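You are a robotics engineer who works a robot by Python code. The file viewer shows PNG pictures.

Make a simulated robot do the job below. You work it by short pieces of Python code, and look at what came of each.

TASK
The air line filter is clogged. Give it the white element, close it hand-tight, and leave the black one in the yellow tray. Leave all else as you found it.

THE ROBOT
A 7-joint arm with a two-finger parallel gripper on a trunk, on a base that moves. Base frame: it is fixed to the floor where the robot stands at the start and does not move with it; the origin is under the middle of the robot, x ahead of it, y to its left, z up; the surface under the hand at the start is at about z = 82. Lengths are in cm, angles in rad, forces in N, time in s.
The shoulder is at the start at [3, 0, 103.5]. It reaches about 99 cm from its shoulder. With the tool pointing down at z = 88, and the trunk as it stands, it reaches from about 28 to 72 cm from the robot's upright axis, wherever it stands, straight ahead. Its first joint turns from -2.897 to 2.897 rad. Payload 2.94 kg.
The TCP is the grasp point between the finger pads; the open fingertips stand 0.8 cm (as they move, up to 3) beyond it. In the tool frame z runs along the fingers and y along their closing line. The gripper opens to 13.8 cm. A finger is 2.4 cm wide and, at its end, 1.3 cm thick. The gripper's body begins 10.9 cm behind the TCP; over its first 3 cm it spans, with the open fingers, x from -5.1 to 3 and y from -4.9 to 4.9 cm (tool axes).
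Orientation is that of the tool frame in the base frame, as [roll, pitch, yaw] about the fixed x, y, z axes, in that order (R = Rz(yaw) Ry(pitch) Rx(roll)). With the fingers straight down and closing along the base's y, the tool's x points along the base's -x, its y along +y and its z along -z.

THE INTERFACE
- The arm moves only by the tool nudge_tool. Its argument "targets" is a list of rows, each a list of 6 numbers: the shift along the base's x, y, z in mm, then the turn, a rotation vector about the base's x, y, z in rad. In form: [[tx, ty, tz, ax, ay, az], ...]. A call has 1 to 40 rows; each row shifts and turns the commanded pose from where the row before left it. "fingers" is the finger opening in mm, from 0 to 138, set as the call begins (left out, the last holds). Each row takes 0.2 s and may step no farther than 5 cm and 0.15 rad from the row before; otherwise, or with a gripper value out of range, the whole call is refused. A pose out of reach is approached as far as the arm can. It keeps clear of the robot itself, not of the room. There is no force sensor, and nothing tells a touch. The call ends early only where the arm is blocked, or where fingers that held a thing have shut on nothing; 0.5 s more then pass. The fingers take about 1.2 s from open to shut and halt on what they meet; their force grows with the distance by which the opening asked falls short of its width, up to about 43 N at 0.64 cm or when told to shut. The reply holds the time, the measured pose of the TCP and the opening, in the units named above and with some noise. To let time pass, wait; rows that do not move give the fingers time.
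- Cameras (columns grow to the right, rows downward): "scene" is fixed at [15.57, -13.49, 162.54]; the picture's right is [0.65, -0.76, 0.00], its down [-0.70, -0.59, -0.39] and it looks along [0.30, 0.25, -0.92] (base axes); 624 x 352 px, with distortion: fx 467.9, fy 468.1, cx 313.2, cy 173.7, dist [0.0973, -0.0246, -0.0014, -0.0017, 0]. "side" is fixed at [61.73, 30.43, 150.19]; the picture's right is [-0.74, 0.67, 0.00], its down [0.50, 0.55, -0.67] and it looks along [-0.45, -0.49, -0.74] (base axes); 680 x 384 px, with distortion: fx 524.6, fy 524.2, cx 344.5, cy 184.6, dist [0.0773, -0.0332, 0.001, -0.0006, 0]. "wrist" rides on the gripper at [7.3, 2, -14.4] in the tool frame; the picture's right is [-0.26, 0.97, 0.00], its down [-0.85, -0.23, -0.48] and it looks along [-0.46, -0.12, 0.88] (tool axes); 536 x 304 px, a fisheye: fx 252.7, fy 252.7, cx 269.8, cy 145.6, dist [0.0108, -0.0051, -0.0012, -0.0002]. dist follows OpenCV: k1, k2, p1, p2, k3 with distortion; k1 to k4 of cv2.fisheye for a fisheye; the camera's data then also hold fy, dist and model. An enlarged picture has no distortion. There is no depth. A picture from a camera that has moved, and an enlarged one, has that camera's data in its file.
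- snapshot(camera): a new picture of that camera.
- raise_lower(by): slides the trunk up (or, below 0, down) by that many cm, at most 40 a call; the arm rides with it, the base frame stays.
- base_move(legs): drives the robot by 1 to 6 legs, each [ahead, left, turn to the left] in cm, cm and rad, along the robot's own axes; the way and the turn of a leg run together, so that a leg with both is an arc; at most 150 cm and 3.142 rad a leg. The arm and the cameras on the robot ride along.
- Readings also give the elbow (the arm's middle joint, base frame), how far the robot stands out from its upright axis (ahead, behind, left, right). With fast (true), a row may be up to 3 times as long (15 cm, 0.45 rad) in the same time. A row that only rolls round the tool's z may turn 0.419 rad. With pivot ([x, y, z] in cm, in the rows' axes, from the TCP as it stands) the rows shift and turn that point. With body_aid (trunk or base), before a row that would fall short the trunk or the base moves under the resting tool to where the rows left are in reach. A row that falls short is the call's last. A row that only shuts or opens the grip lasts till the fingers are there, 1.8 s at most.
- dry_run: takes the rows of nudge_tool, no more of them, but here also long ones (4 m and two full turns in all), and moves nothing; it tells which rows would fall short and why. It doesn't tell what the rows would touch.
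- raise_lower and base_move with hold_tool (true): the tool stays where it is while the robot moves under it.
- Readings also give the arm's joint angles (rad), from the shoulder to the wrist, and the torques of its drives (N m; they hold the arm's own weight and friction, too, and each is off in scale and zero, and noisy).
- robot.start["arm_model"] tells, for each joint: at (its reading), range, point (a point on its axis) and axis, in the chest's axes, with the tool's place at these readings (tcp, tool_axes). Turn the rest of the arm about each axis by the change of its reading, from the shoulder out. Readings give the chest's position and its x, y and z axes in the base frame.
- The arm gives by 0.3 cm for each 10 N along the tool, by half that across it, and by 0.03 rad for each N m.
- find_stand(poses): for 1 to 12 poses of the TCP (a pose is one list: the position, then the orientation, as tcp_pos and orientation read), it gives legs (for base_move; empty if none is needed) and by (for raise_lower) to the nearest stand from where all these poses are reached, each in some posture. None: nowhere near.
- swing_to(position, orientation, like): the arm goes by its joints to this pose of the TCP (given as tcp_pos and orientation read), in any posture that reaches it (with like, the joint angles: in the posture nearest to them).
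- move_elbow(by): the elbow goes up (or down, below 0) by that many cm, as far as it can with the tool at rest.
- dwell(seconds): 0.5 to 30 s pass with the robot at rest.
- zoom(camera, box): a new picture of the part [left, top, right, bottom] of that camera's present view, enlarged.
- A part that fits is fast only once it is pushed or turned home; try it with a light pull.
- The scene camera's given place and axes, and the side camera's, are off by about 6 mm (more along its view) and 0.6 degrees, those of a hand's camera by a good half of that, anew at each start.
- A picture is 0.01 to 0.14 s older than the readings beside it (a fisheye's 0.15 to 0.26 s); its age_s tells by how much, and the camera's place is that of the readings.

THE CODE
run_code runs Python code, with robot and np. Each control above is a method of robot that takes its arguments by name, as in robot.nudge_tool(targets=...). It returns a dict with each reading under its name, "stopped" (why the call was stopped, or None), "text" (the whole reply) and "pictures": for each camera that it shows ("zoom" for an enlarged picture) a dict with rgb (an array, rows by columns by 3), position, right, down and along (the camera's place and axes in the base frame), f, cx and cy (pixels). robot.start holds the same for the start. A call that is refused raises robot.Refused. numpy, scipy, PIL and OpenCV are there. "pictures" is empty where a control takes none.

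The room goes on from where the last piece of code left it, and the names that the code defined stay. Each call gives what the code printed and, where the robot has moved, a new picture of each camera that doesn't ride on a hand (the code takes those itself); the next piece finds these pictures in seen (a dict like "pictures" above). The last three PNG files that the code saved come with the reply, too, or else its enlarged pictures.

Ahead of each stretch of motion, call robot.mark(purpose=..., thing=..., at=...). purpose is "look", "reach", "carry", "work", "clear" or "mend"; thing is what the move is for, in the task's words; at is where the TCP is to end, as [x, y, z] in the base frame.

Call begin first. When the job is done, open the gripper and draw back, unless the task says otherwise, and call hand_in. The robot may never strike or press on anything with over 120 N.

Request:
begin()

```text
The code runs in /workdir/runs/start0.
clock: 0.0
tcp_pos: [41.53, 12.02, 111.16]
orientation: [3.141, 0.0, -3.142]
opening: 13.78
joint angles: [-0.318, 0.051, -0.016, 1.646, 0.002, 1.447, 0.302]
joint torques: [0.05, -10.22, -0.74, -8.23, 0.09, -0.04, 0.01]
elbow: [8.0, 1.58, 139.11]
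trunk travel left (down, up): [-25.5, 19.9]
robot x, y, heading: [0.0, 0.11, 0.004]
stands out: [46.6, 28.3, 28.3, 28.3]
chest position: [0.14, -0.12, 103.64]
chest axes: [[1.0, 0.0, 0.0], [0.0, 1.0, 0.0], [0.0, 0.0, 1.0]]
at 0 s; pictures: scene, side
```

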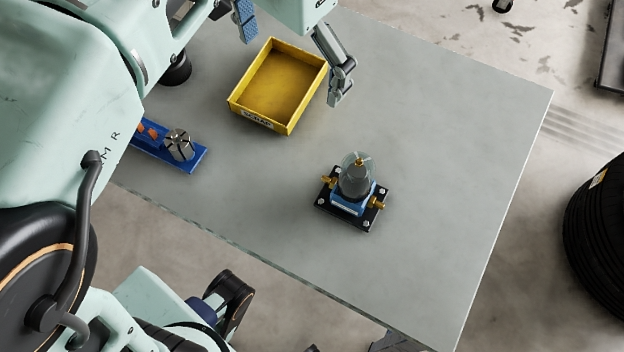

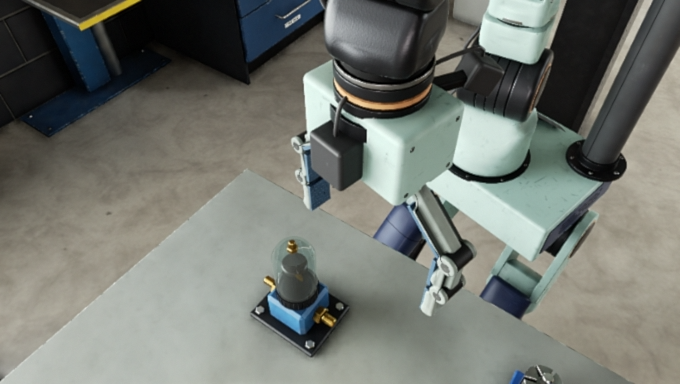

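```python
from PIL import Image
import cv2, json
print(robot.start.keys())
print(robot.start['arm_model'])
r=robot.zoom(camera='scene',box=[290,130,420,250]); z1=r['pictures']['zoom']
print({k:v for k,v in z1.items() if k!='rgb'}, z1['rgb'].shape)
Image.fromarray(z1['rgb']).save('a.png')
r=robot.zoom(camera='side',box=[230,220,380,370]); z2=r['pictures']['zoom']
Image.fromarray(z2['rgb']).save('b.png')
r=robot.snapshot(camera='wrist'); w=r['pictures']['wrist']
print({k:v for k,v in w.items() if k!='rgb'}, w['rgb'].shape)
Image.fromarray(w['rgb']).resize((1072,608),Image.LANCZOS).save('c.png')
```

```text
dict_keys(['stopped', 'text', 'clock', 'tcp_pos', 'orientation', 'opening', 'joint angles', 'joint torques', 'elbow', 'trunk travel left (down, up)', 'robot x, y, heading', 'stands out', 'chest position', 'chest axes', 'pictures', 'arm_model'])
{'at': [-0.31765, 0.04974, -0.01606, 1.64515, 0.00105, 1.44653, 0.30142], 'range': [[-2.86234, 2.86234], [-1.46608, 2.05949], [-2.56563, 2.56563], [0.03491, 2.56563], [-2.86234, 2.86234], [-2.00713, 2.00713], [-3.00197, 3.00197]], 'point': [[3.0, 0.0, -14.0], [3.0, 0.0, 0.0], [3.51, 0.17, 10.79], [7.97, 1.58, 35.78], [18.98, 5.0, 37.79], [41.53, 12.02, 34.84], [41.53, 12.02, 27.84]], 'axis': [[0.0, 0.0, -1.0], [-0.3124, 0.9499, 0.0], [0.0473, 0.0156, 0.9988], [-0.2971, 0.9548, -0.0008], [0.9475, 0.2947, -0.1239], [-0.297, 0.9549, 0.0002], [0.0, 0.0002, -1.0]], 'slides': [False, False, False, False, False, False, False], 'tcp': [41.53, 12.03, 7.64], 'tool_axes': [[-1.0, -0.0001, 0.0], [-0.0001, 1.0, 0.0002], [0.0, 0.0002, -1.0]]}
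{'position': array([ 15.57, -13.49, 162.54]), 'right': array([ 0.6454, -0.7639,  0.    ]), 'down': array([-0.7036, -0.5945, -0.3892]), 'along': array([ 0.2973,  0.2512, -0.9212]), 'f': 1368.7, 'cx': 190.1, 'cy': 127.6, 'age_s': 0.104} (350, 624, 3)
{'position': array([ 34.19,  14.04, 125.48]), 'right': array([ 0.2624,  0.965 , -0.0012]), 'down': array([ 0.848 , -0.23  ,  0.4775]), 'along': array([ 0.4606, -0.1262, -0.8786]), 'f': 252.7, 'cx': 269.8, 'cy': 145.6, 'fy': 252.7, 'dist': array([ 0.0108, -0.0051, -0.0012, -0.0002]), 'model': 'fisheye', 'age_s': 0.192} (304, 536, 3)
at 0 s; pictures: a.png, b.png, c.png
```

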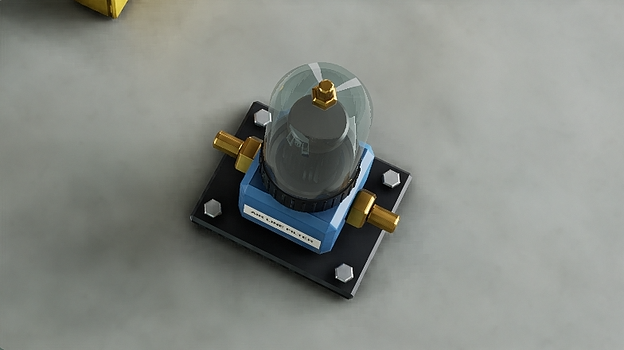

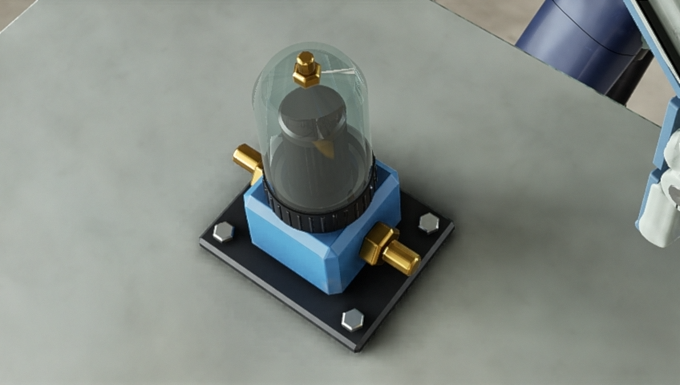

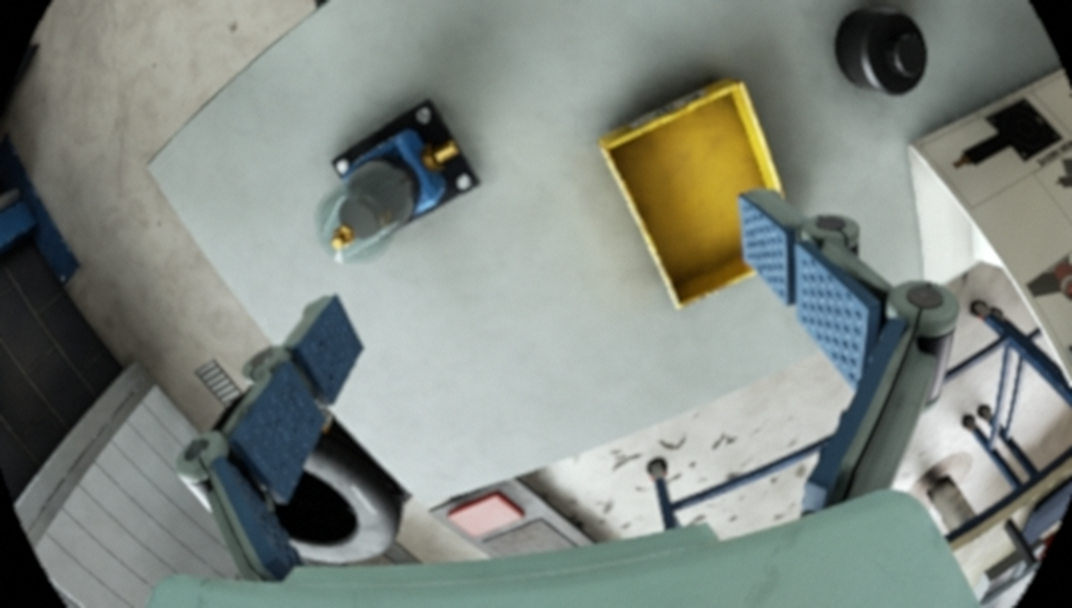

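```python
r=robot.zoom(camera='scene',box=[110,90,230,190]); Image.fromarray(r['pictures']['zoom']['rgb']).save('a.png')
r=robot.zoom(camera='scene',box=[130,10,350,150]); Image.fromarray(r['pictures']['zoom']['rgb']).save('b.png')
r=robot.zoom(camera='wrist',box=[380,0,536,160]); Image.fromarray(r['pictures']['zoom']['rgb']).save('c.png')
```

```text
at 0 s; pictures: a.png, b.png, c.png
```

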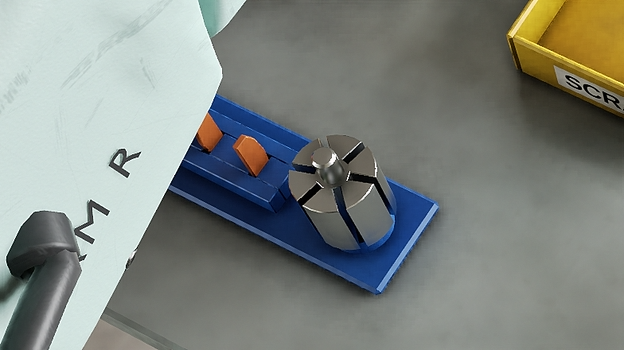

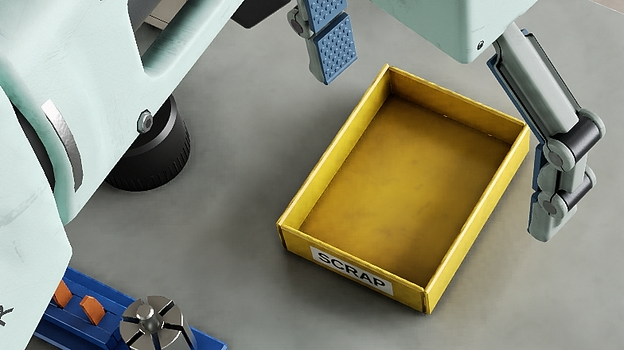

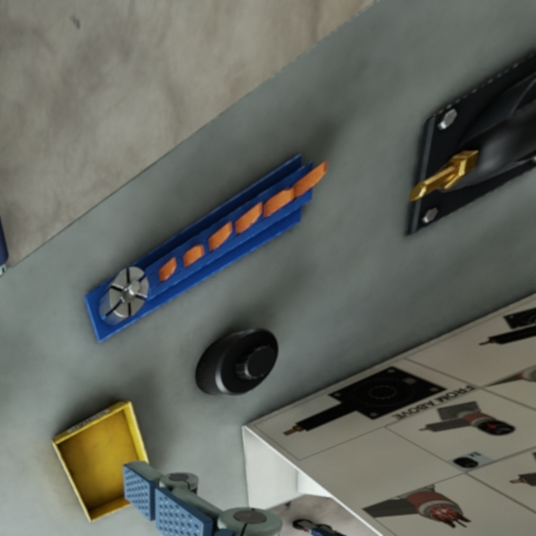

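```python
for n,b in zip('abc',([0,0,536,304],[200,0,400,100],[436,0,536,110])):
    r=robot.zoom(camera='wrist',box=b); p=r['pictures']['zoom']; Image.fromarray(p['rgb']).save(n+'.png')
    print({k:v for k,v in p.items() if k!='rgb'}, p['rgb'].shape)
```

```text
{'position': array([ 34.19,  14.04, 125.48]), 'right': array([ 0.2624,  0.965 , -0.0012]), 'down': array([ 0.848 , -0.23  ,  0.4775]), 'along': array([ 0.4606, -0.1262, -0.8786]), 'f': 124.9, 'cx': 267.8, 'cy': 267.8, 'age_s': 0.192} (536, 536, 3)
{'position': array([ 34.19,  14.04, 125.48]), 'right': array([ 0.2624,  0.965 , -0.0012]), 'down': array([ 0.848 , -0.23  ,  0.4775]), 'along': array([ 0.4606, -0.1262, -0.8786]), 'f': 555.1, 'cx': 177.3, 'cy': 519.1, 'age_s': 0.192} (536, 536, 3)
{'position': array([ 34.19,  14.04, 125.48]), 'right': array([ 0.2624,  0.965 , -0.0012]), 'down': array([ 0.848 , -0.23  ,  0.4775]), 'along': array([ 0.4606, -0.1262, -0.8786]), 'f': 270.9, 'cx': -45.2, 'cy': 580.8, 'age_s': 0.192} (536, 536, 3)
at 0 s; pictures: a.png, b.png, c.png
```

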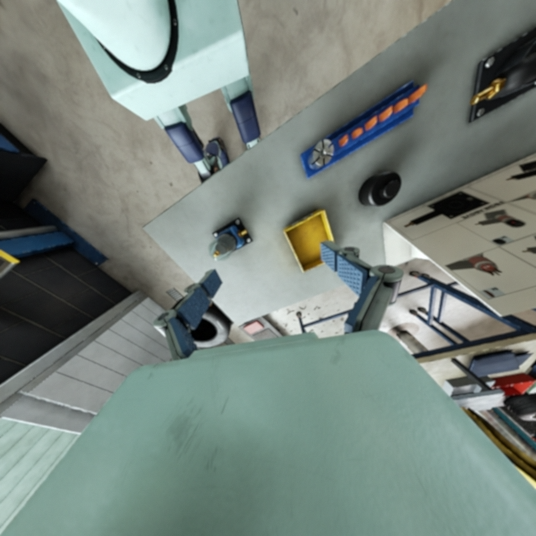

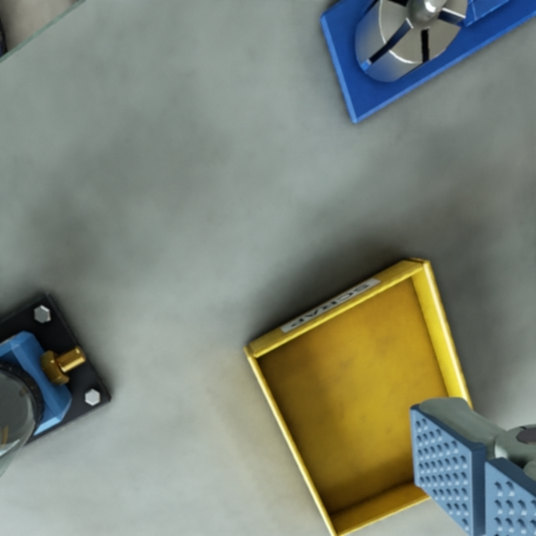

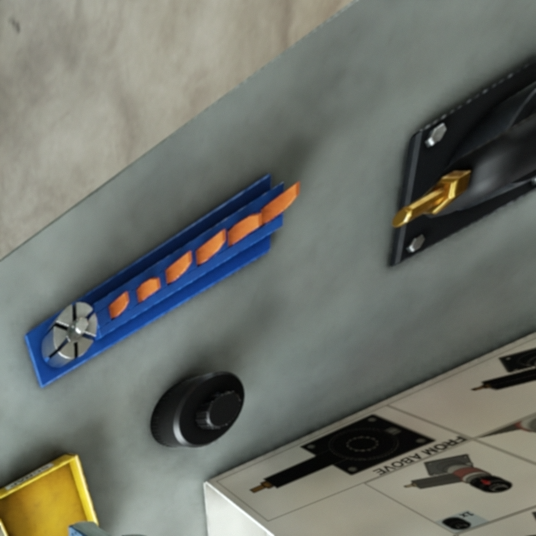

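```python
for n,b in zip('abc',([490,0,536,50],[476,40,536,130],[440,60,536,200])):
    try:
        r=robot.zoom(camera='wrist',box=b); p=r['pictures']['zoom']; Image.fromarray(p['rgb']).resize((804,804),Image.LANCZOS).save(n+'.png')
        print({k:v for k,v in p.items() if k in('f','cx','cy')}, p['rgb'].shape)
    except Exception as e: print(e)
```

```text
{'f': 336.5, 'cx': -185.7, 'cy': 721.4} (536, 536, 3)
{'f': 259.6, 'cx': -21.0, 'cy': 556.6} (536, 536, 3)
{'f': 491.7, 'cx': -391.1, 'cy': 326.6} (536, 536, 3)
at 0 s; pictures: a.png, b.png, c.png
```

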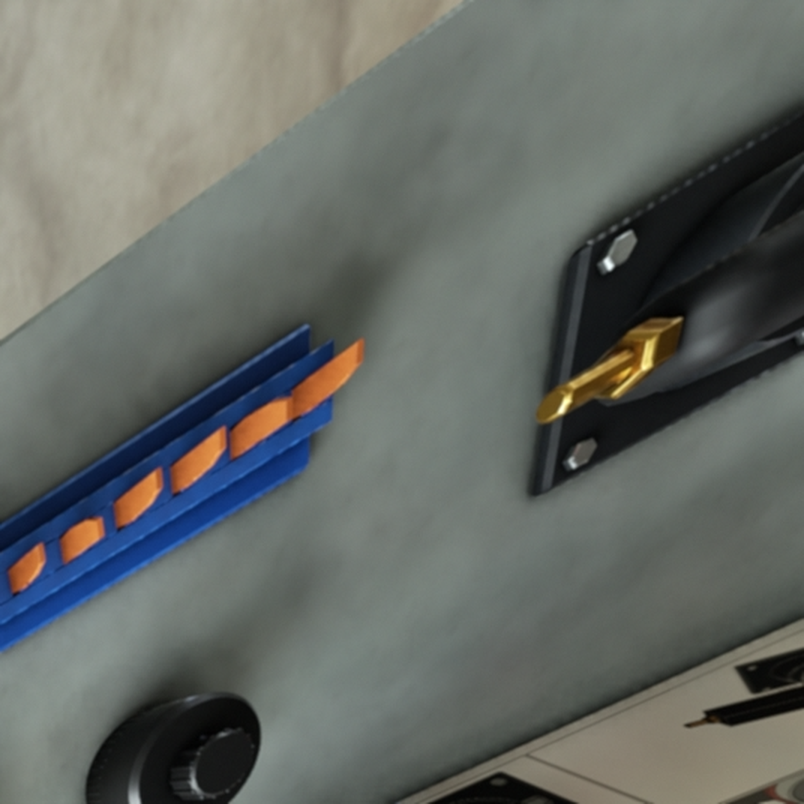

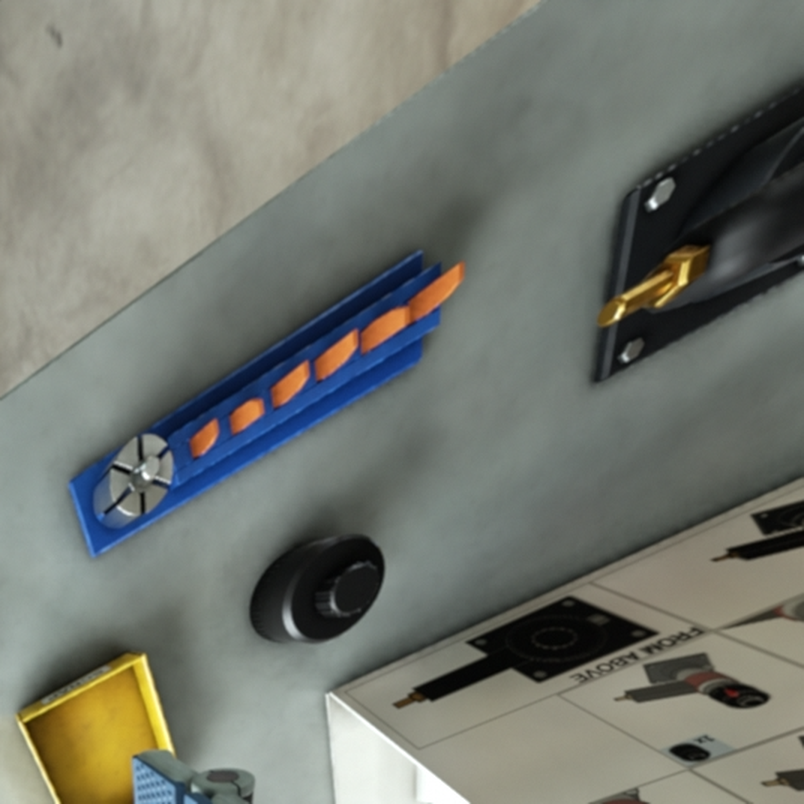

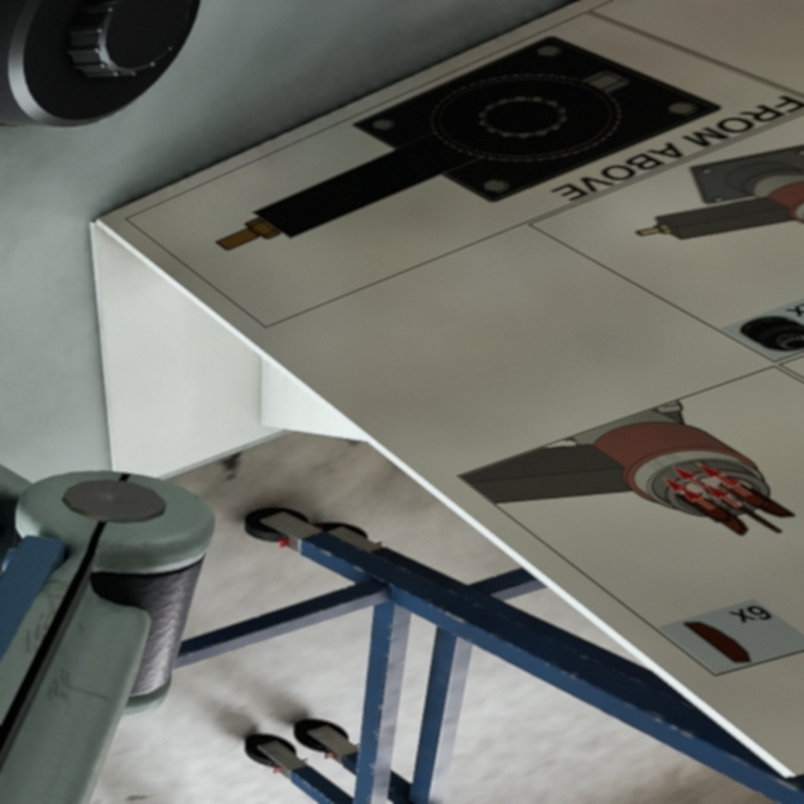

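```python
from scipy.spatial.transform import Rotation as Rot
def camR(p): return np.array([p['right'],p['down'],p['along']],float)
def K(p): return np.array([[p['f'],0,p['cx']],[0,p.get('fy',p['f']),p['cy']],[0,0,1.]])
def proj(p,P):
    P=np.atleast_2d(np.array(P,float)); X=(P-p['position'])@camR(p).T
    if p.get('model')=='fisheye':
        r=np.hypot(X[:,0],X[:,1]); th=np.arctan2(r,X[:,2]); k=p['dist']
        td=th*(1+k[0]*th**2+k[1]*th**4+k[2]*th**6+k[3]*th**8); s=td/np.maximum(r,1e-9)
        return np.c_[p['f']*X[:,0]*s+p['cx'],p.get('fy',p['f'])*X[:,1]*s+p['cy']]
    x=X[:,0]/X[:,2]; y=X[:,1]/X[:,2]
    if 'dist' in p and p['dist'] is not None:
        k1,k2,p1,p2,k3=p['dist']; r2=x*x+y*y; c=1+k1*r2+k2*r2**2+k3*r2**3
        x,y=x*c+2*p1*x*y+p2*(r2+2*x*x), y*c+p1*(r2+2*y*y)+2*p2*x*y
    uv=np.c_[p['f']*x+p['cx'],p.get('fy',p['f'])*y+p['cy']]
    uv[X[:,2]<=0]=-1e4
    return uv
def ray(p,uv):
    uv=np.array(uv,float).reshape(1,1,2)
    if p.get('model')=='fisheye': n=cv2.fisheye.undistortPoints(uv,K(p),np.array(p['dist'],float))
    elif 'dist' in p: n=cv2.undistortPoints(uv,K(p),np.array(p['dist'],float))
    else: n=(uv-[p['cx'],p['cy']])/p['f']
    d=np.r_[n.ravel(),1]@camR(p); return d/np.linalg.norm(d)
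def onz(p,uv,z):
    d=ray(p,uv); return p['position']+d*(z-p['position'][2])/d[2]
def tri(*a):
    A=np.zeros((3,3));b=np.zeros(3)
    for p,uv in a:
        d=ray(p,uv);M=np.eye(3)-np.outer(d,d);A+=M;b+=M@p['position']
    X=np.linalg.solve(A,b)
    return X,[round(float(np.linalg.norm(np.cross(X-p['position'],ray(p,uv)))),2) for p,uv in a]
def top(p,z=82,xr=(10,90),yr=(-50,110),s=6):
    xs=np.arange(xr[1],xr[0],-1/s); ys=np.arange(yr[1],yr[0],-1/s)
    X,Y=np.meshgrid(xs,ys,indexing='ij')
    uv=proj(p,np.c_[X.ravel(),Y.ravel(),np.full(X.size,z)]).reshape(*X.shape,2).astype(np.float32)
    im=cv2.remap(p['rgb'],uv[...,0],uv[...,1],cv2.INTER_CUBIC)
    for x in range(int(np.ceil(xr[0]/10))*10,int(xr[1]),10):
        cv2.putText(im,str(x),(0,int((xr[1]-x)*s)),0,0.4,(255,0,0))
        for y in range(int(np.ceil(yr[0]/10))*10,int(yr[1]),10):
            cv2.circle(im,(int((yr[1]-y)*s),int((xr[1]-x)*s)),1,(255,0,0),-1)
            cv2.putText(im,str(y),(int((yr[1]-y)*s),12),0,0.4,(255,0,0))
    return im
S0=robot.snapshot(camera='scene')['pictures']['scene']; D0=robot.snapshot(camera='side')['pictures']['side']
W0=robot.zoom(camera='wrist',box=[0,0,536,304])['pictures']['zoom']
for n,p in zip('abc',(S0,D0,W0)): Image.fromarray(top(p)).save(n+'.png')
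```

```text
at 0 s; pictures: a.png, b.png, c.png
```

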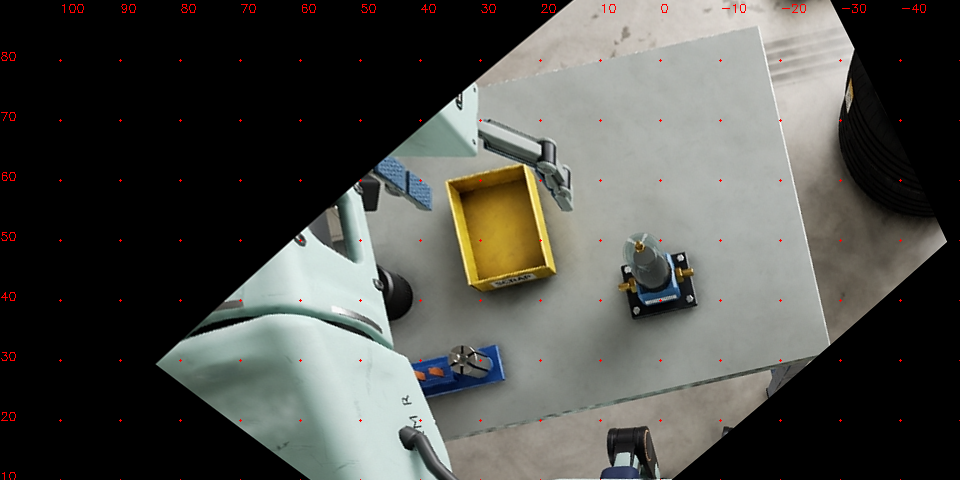

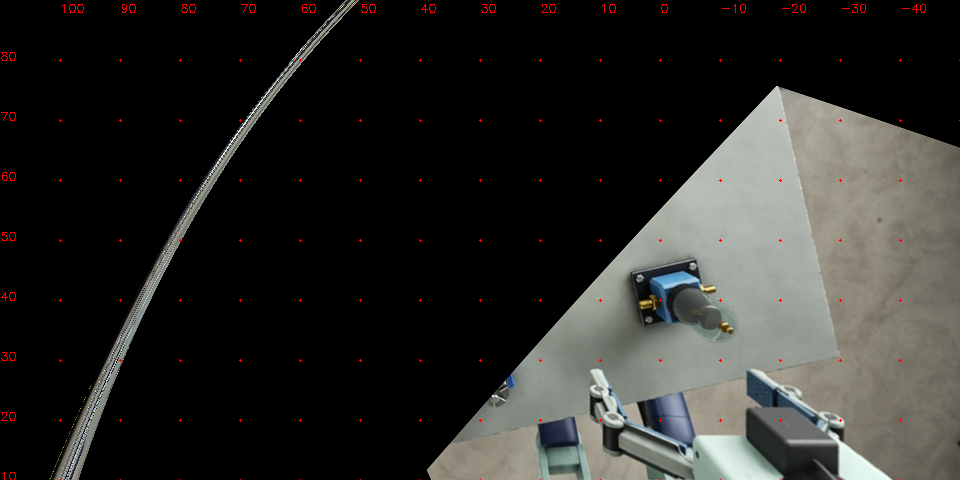

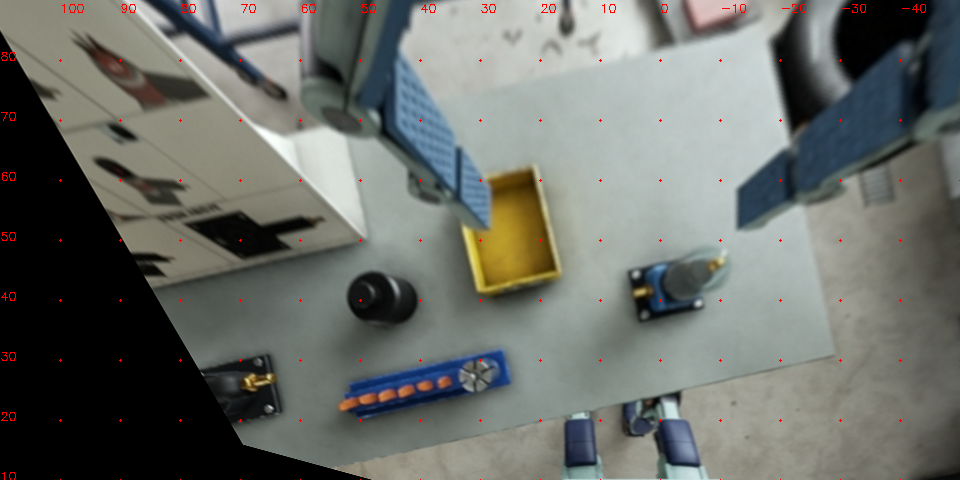

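```python
def zoom(cam,box,name=None,up=1.5):
    p=robot.zoom(camera=cam,box=[int(round(v)) for v in box])['pictures']['zoom']
    if name: save(p,name,up)
    return p
def save(p,name,up=1.5,gam=1.0):
    a=p['rgb'] if isinstance(p,dict) else p
    if gam!=1: a=(255*(a/255.)**gam).astype(np.uint8)
    im=Image.fromarray(a); im.resize((int(im.width*up),int(im.height*up)),Image.LANCZOS).save(name+'.png')
zs=zoom('scene',[302,148,406,207]); save(zs,'a',2,0.7)
zd=zoom('side',[234,234,354,312]); save(zd,'b',2,0.7)
zw=zoom('wrist',[150,60,230,140]); save(zw,'c',2,0.7)
for p in (zs,zd,zw): print(p['f'],p['cx'],p['cy'],p['rgb'].shape)
```

```text
2780.5 70.0 152.5 (350, 624, 3)
2601.7 589.0 -244.3 (385, 680, 3)
1428.2 762.6 556.2 (536, 536, 3)
at 0 s; pictures: a.png, b.png, c.png
```

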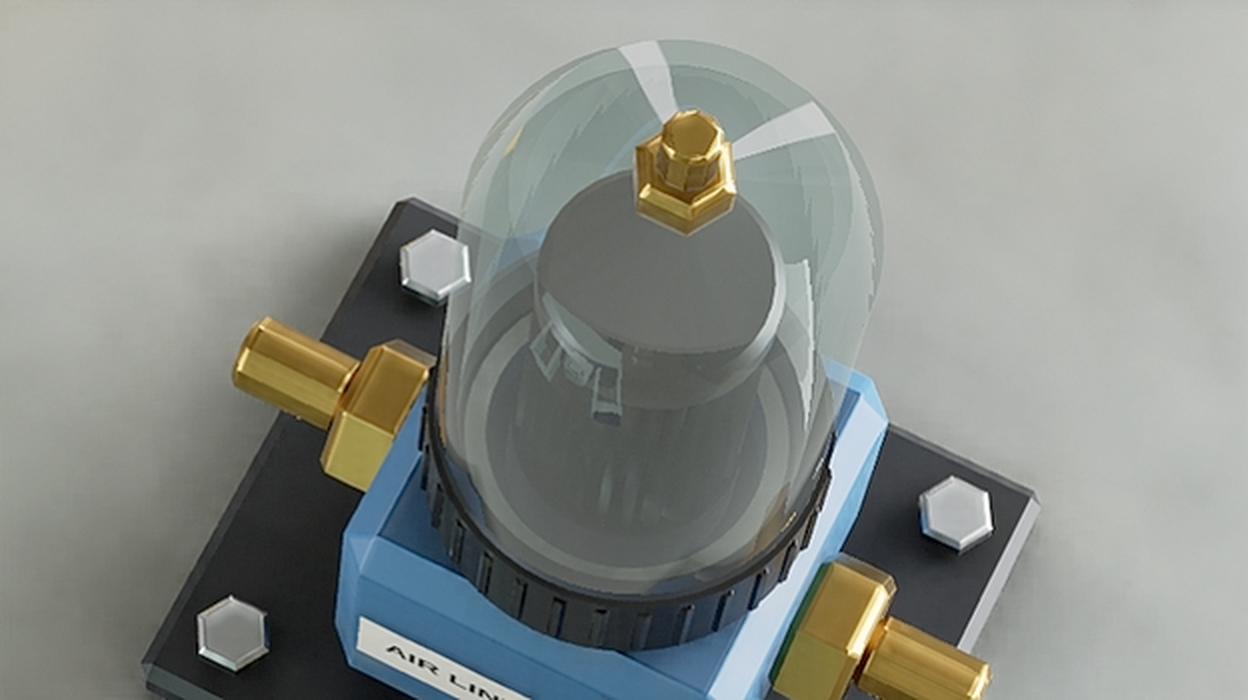

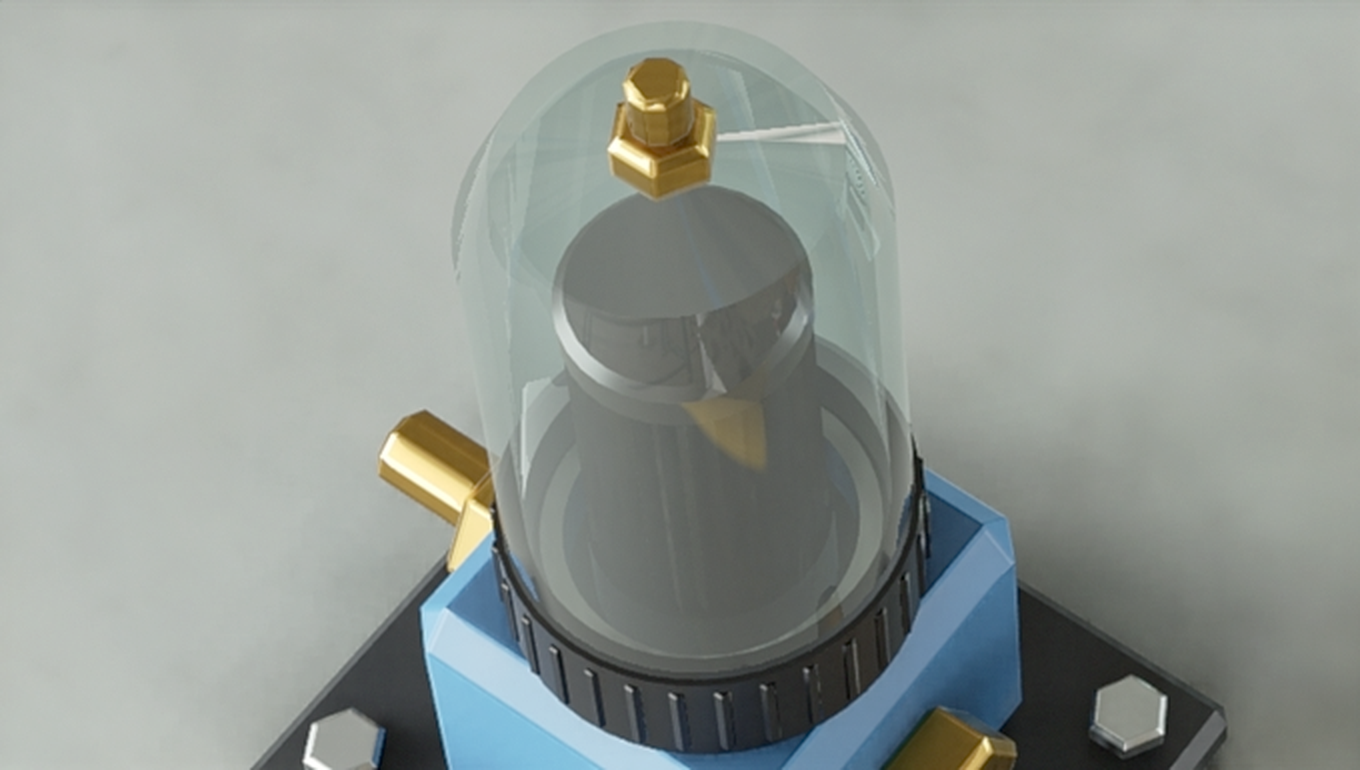

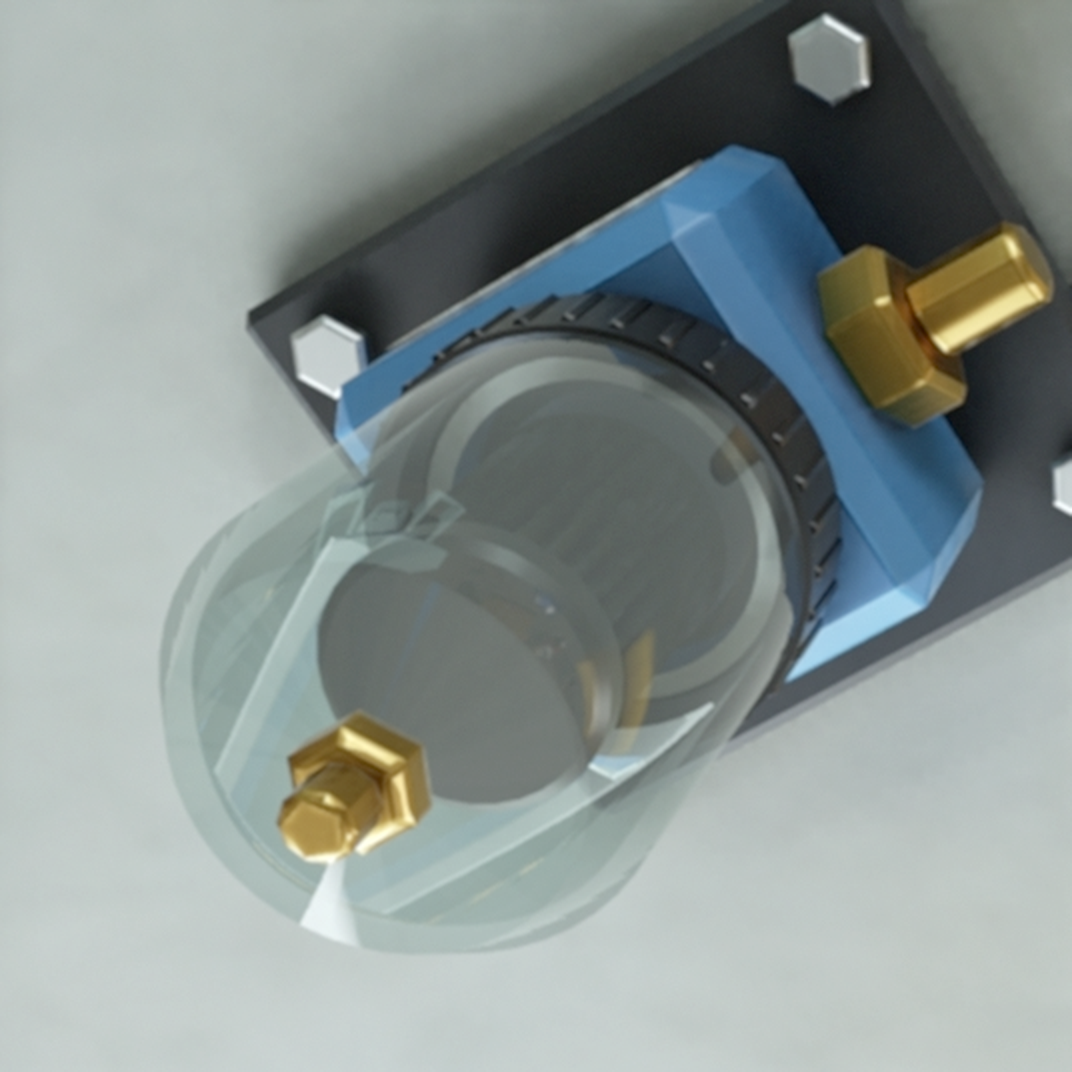

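```python
def U(u,v,up=2): return ((u+.5)/up-.5,(v+.5)/up-.5)
print('drain',tri((zs,U(693,133)),(zd,U(657,78)),(zw,U(311,829))))
print('drain sd',tri((zs,U(693,133)),(zd,U(657,78))))
print('drain sw',tri((zs,U(693,133)),(zw,U(311,829))))
print('drain dw',tri((zd,U(657,78)),(zw,U(311,829))))
print('bolt NL',tri((zs,U(232,630)),(zd,U(1128,708)),(zw,U(828,58))))
print('bolt FR',tri((zs,U(956,512)),(zd,U(344,743))))
print('elem top',tri((zs,U(660,276)),(zd,U(682,290)),(zw,U(462,668))))
zs2=zoom('scene',[290,165,414,237]); save(zs2,'a',2,0.7)
zd2=zoom('side',[234,285,364,360]); save(zd2,'b',2,0.7)
zw2=zoom('wrist',[155,42,245,132]); save(zw2,'c',2,0.7)
```

```text
drain (array([41.79811162, -0.2757539 , 99.97229362]), [0.17, 0.25, 0.32])
drain sd (array([ 41.94431136,  -0.27853872, 100.18690007]), [0.12, 0.12])
drain sw (array([ 41.68418575,  -0.15328947, 100.04707299]), [0.21, 0.21])
drain dw (array([41.70714089, -0.67744019, 99.33949517]), [0.18, 0.18])
bolt NL (array([37.58935179,  3.22470606, 84.6624858 ]), [0.11, 0.26, 0.2])
bolt FR (array([46.13309308, -3.83434458, 84.64987163]), [0.14, 0.14])
elem top (array([41.78678495, -0.26974902, 95.49328157]), [0.18, 0.29, 0.34])
at 0 s; pictures: a.png, b.png, c.png
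```

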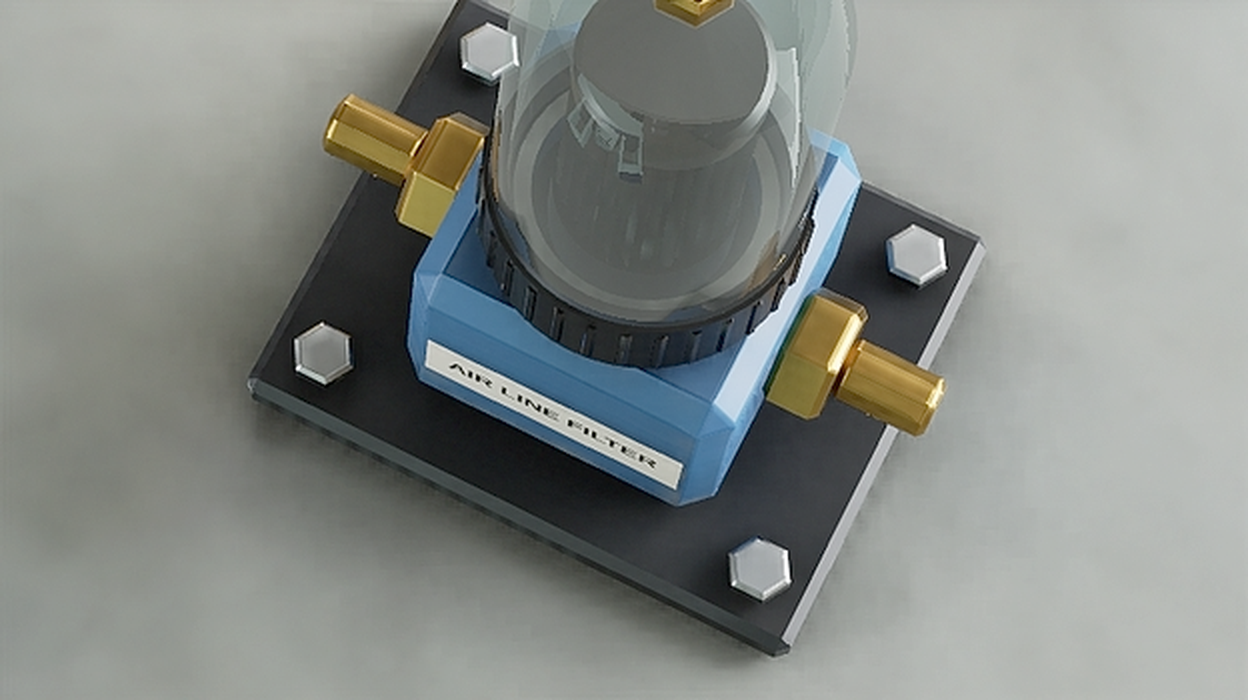

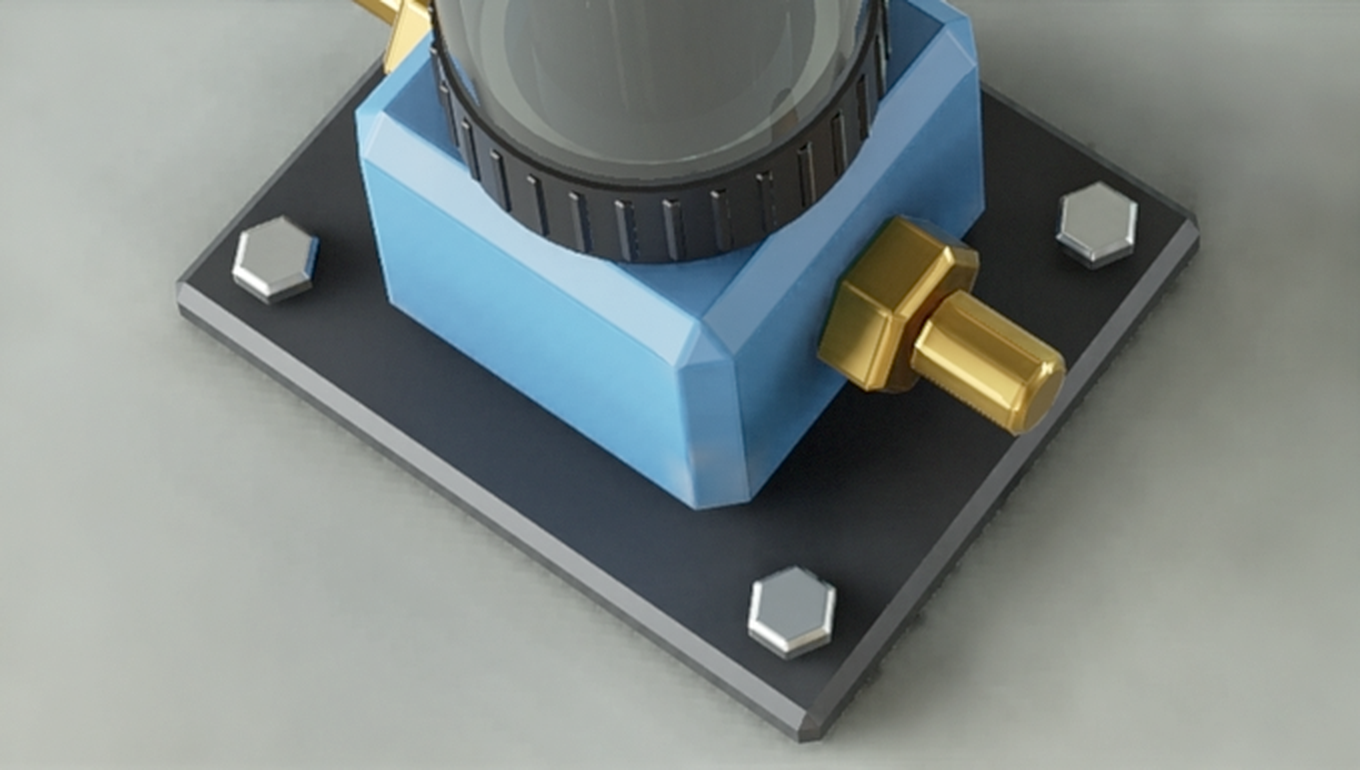

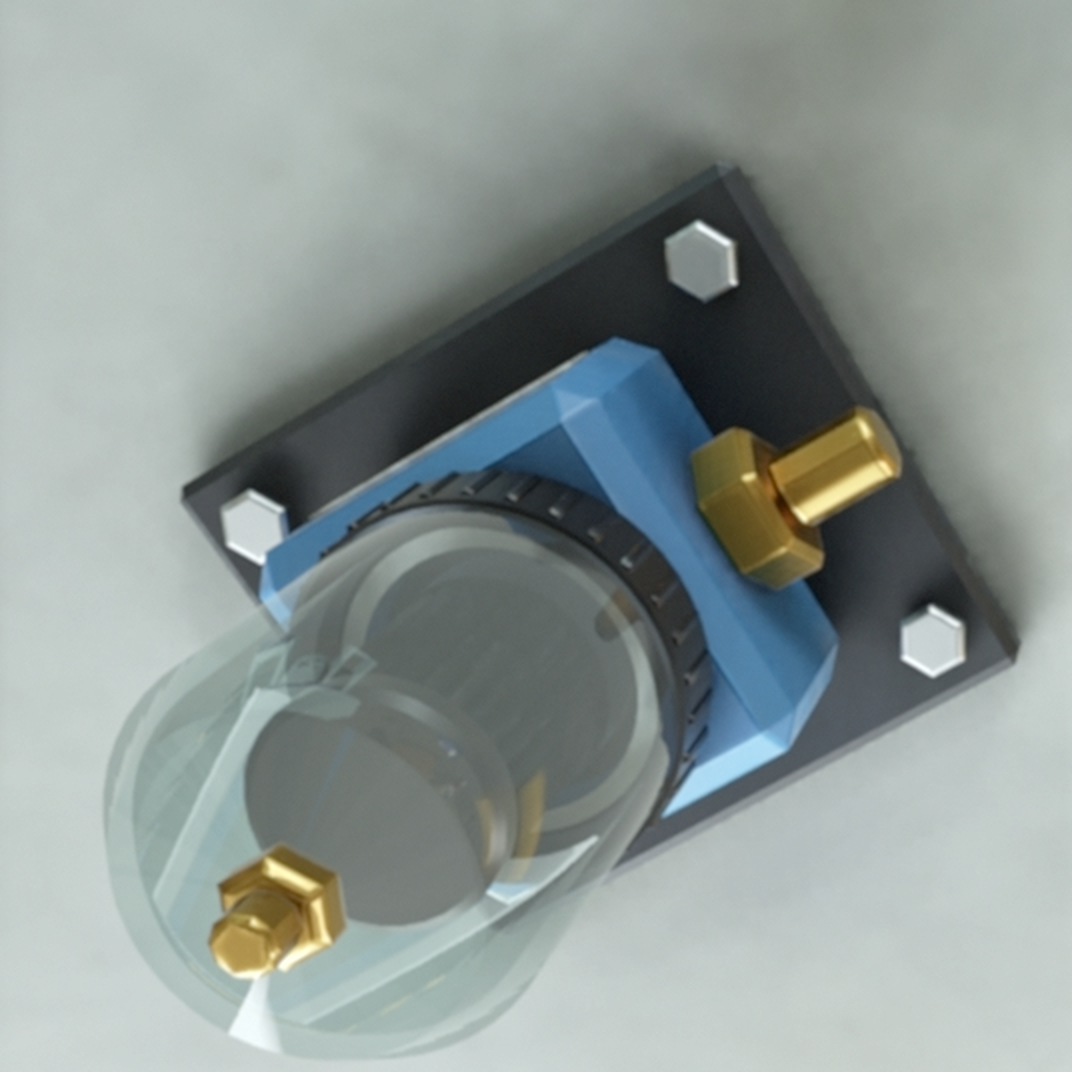

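```python
print('NL',tri((zs2,U(323,350)),(zd2,U(1098,218)),(zw2,U(701,261))))
print('NR',tri((zs2,U(760,567)),(zw2,U(253,526))))
print('FL',tri((zs2,U(489,50)),(zd2,U(792,606)),(zw2,U(932,641))))
print('FR',tri((zs2,U(917,254)),(zd2,U(275,252))))
print('plate FL bottom',tri((zd2,U(808,741)),(zw2,U(1019,652))))
print('plate NL bottom',tri((zd2,U(1199,240)),(zw2,U(731,162)),(zs2,U(250,395))))
print('head top FL',tri((zd2,U(698,320)),(zw2,U(765,730))))
print('head top NL',tri((zd2,U(945,25)),(zw2,U(561,422)),(zs2,U(442,272))))
def circ(p,c,r,z,im,up=2,col=(255,0,0)):
    t=np.linspace(0,2*np.pi,90); uv=proj(p,np.c_[c[0]+r*np.cos(t),c[1]+r*np.sin(t),np.full(90,z)])
    for q in (uv+.5)*up-.5: cv2.circle(im,(int(round(q[0])),int(round(q[1]))),1,col,-1)
def big(p,up=2,gam=.7): return cv2.resize((255*(p['rgb']/255.)**gam).astype(np.uint8),None,fx=up,fy=up,interpolation=cv2.INTER_CUBIC)
for n,p,d in zip('abc',(zs,zd,zw),((693,133),(657,78),(311,829))):
    im=big(p); c=onz(p,U(*d),99.97)
    circ(p,c,3.1,89.7,im); circ(p,c,2.8,96.8,im,col=(0,0,255)); circ(p,c,1.6,95.5,im,col=(0,255,0)); circ(p,c,3.1,88.3,im,col=(255,255,0))
    Image.fromarray(im).save(n+'.png')
```

```text
NL (array([37.59632571,  3.24174106, 84.6619796 ]), [0.1, 0.24, 0.19])
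NR (array([39.40520648, -5.15497613, 84.5509321 ]), [0.1, 0.1])
FL (array([44.1285211 ,  4.67164996, 84.56156387]), [0.13, 0.24, 0.22])
FR (array([46.13371168, -3.84090409, 84.66757325]), [0.14, 0.14])
plate FL bottom (array([44.88515088,  5.61315534, 83.088937  ]), [0.15, 0.15])
plate NL bottom (array([36.41298204,  3.94388564, 83.55759822]), [0.23, 0.14, 0.11])
head top FL (array([43.71386285,  2.50505073, 88.33077992]), [0.2, 0.2])
head top NL (array([38.77099183,  1.66012265, 88.94593721]), [0.25, 0.22, 0.11])
at 0 s; pictures: a.png, b.png, c.png
```

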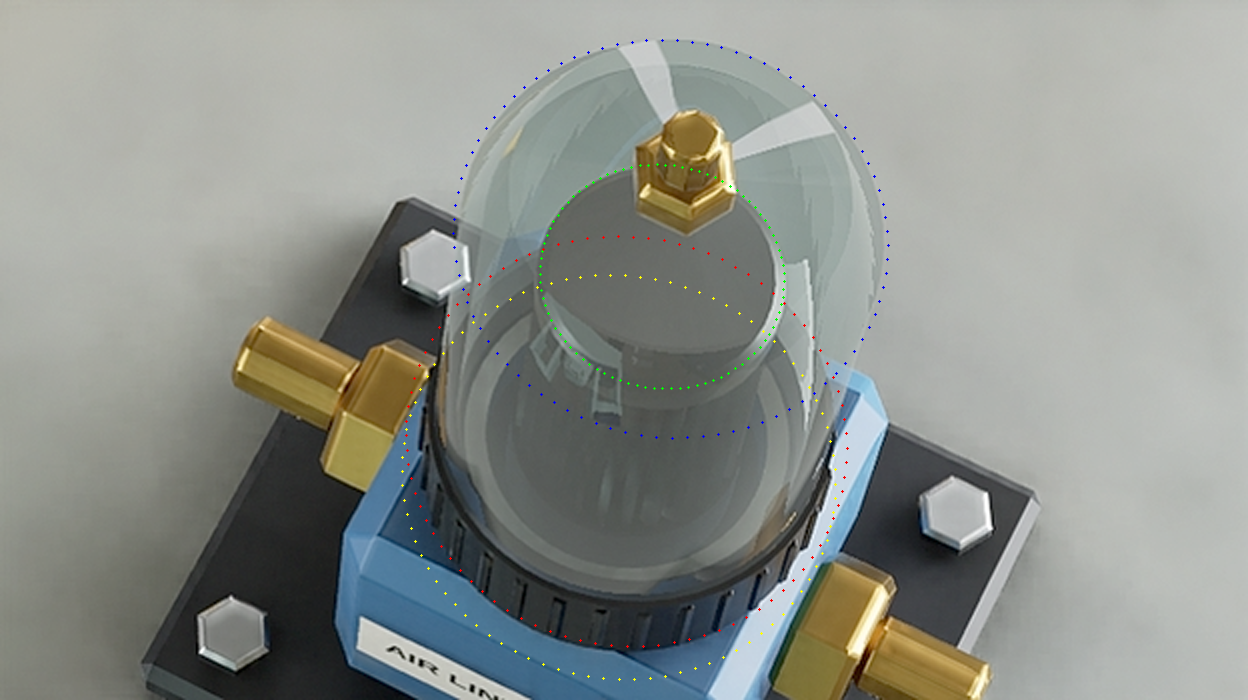

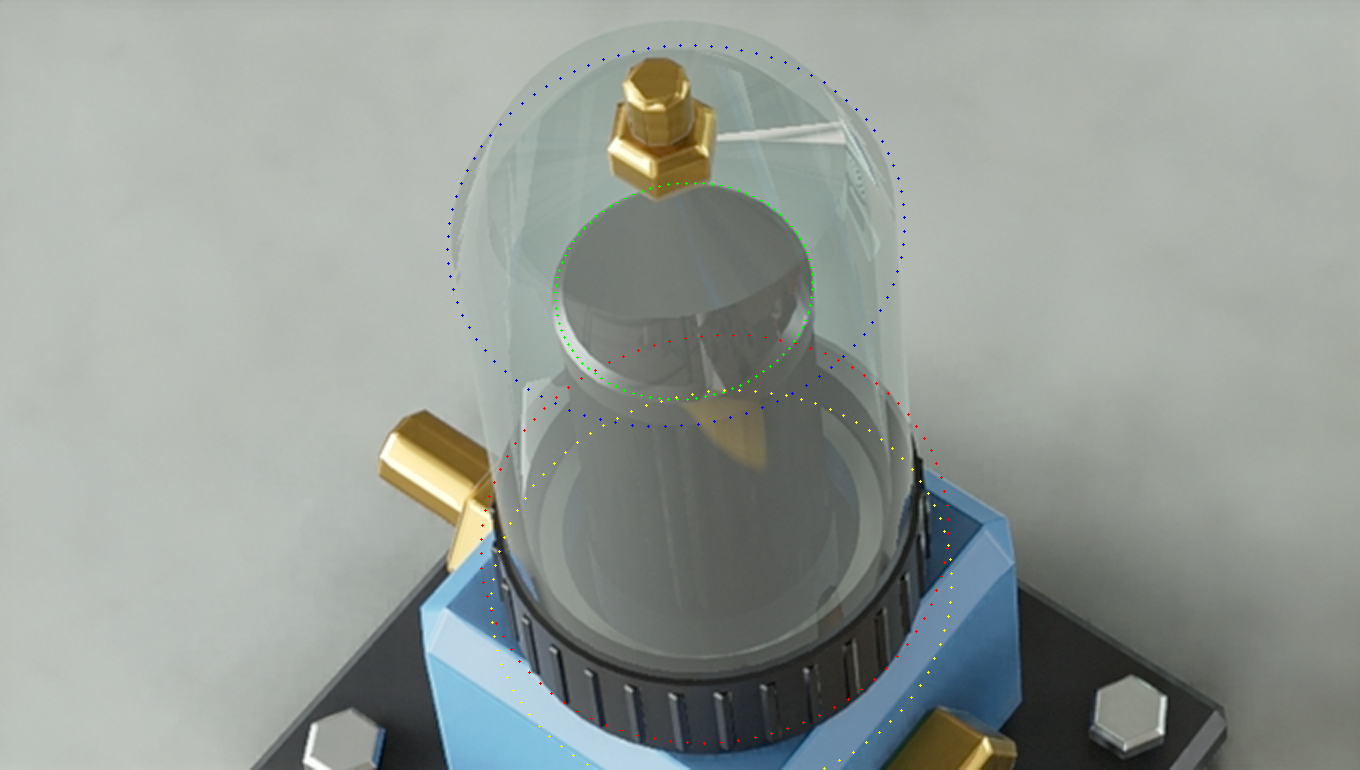

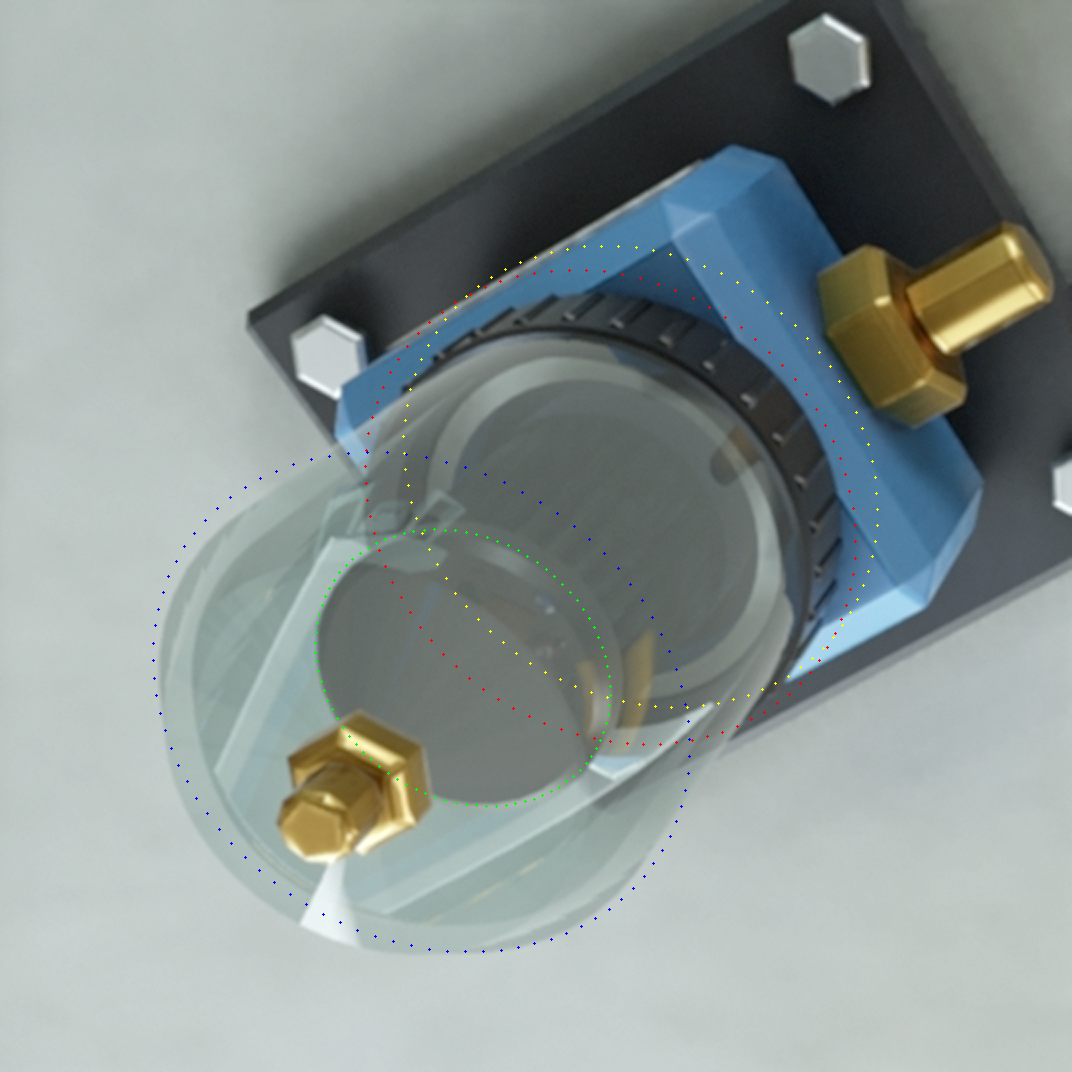

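```python
R0=Rot.from_matrix(np.diag([-1.,1,-1]))
cmd={'p':np.array([41.53,12.02,111.16]),'yaw':0.0}
last={}
def state(r):
    R=Rot.from_euler('xyz',r['orientation']); d=(R*R0.inv()); z=R.as_matrix()[:,2]
    yaw=np.arctan2(d.as_matrix()[1,0],d.as_matrix()[0,0])
    last.update(r)
    print('t',r['clock'],'tcp',r['tcp_pos'],'yaw %.3f'%yaw,'z',np.round(z[:2],4),'open',r['opening'],'stopped',r['stopped'])
    print('   q',r['joint angles'],'tau',r['joint torques'],'base',r['robot x, y, heading'])
def rows_to(p,yaw=None,step=4.0,ang=0.148,frm=None,n=None):
    f=frm or cmd
    yaw=f['yaw'] if yaw is None else yaw
    d=np.array(p,float)-f['p']; a=yaw-f['yaw']
    n=n or max(1,int(np.ceil(max(np.linalg.norm(d)/step,abs(a)/ang)-1e-9)))
    return [[*(d*10/n),0,0,a/n]]*n
def run(rows,fingers=None,**k):
    rows=[[float(v) for v in r] for r in rows]
    if fingers is not None: k['fingers']=fingers
    r=robot.nudge_tool(targets=rows,**k)
    s=np.sum(rows,0); cmd['p']=cmd['p']+s[:3]/10; cmd['yaw']+=s[5]
    state(r); print('   cmd',np.round(cmd['p'],2),round(cmd['yaw'],3))
    if r['stopped']: print(r['text'])
    return r
def go(p,yaw=None,fingers=None,**k): return run(rows_to(p,yaw,**k),fingers)
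def zat(cam,P,half,name=None,up=2,gam=0.8):
    base={'scene':S0,'side':D0}.get(cam) or robot.snapshot(camera='wrist')['pictures']['wrist']
    u,v=proj(base,P)[0]; H,Wd=base['rgb'].shape[:2]
    hx=half if cam=='wrist' else half*Wd/H
    p=zoom(cam,[max(0,u-hx),max(0,v-half),min(Wd,u+hx),min(H,v+half)])
    if name: save(p,name,up,gam)
    return p
F=np.array([41.8,-0.28])
print(robot.dry_run(targets=rows_to([*F,105],-2.75)+[[0,0,-110,0,0,0],[0,0,0,0,0,2.8],[0,0,0,0,0,2.8]])['text'])
robot.mark(purpose='reach',thing='air line filter bowl',at=[41.8,-0.28,94.2])
r=go([41.62,8.0,110.0],-0.74,fingers=90)
W1=zoom('wrist',[0,0,536,304],'a',2)
w1=zat('wrist',[*F,92],52,'b')
```

```text
every row is in reach
t 1.4 tcp [41.79, 7.99, 110.13] yaw -0.743 z [-0.0011  0.0032] open 9.03 stopped None
   q [-0.272, 0.03, -0.075, 1.698, 0.005, 1.414, 0.939] tau [0.07, -9.7, -0.61, -8.36, 0.06, -0.06, 0.02] base [0.0, 0.11, 0.004]
   cmd [ 41.62   8.   110.  ] -0.74
at 1 s; pictures: scene, side, a.png, b.png
```

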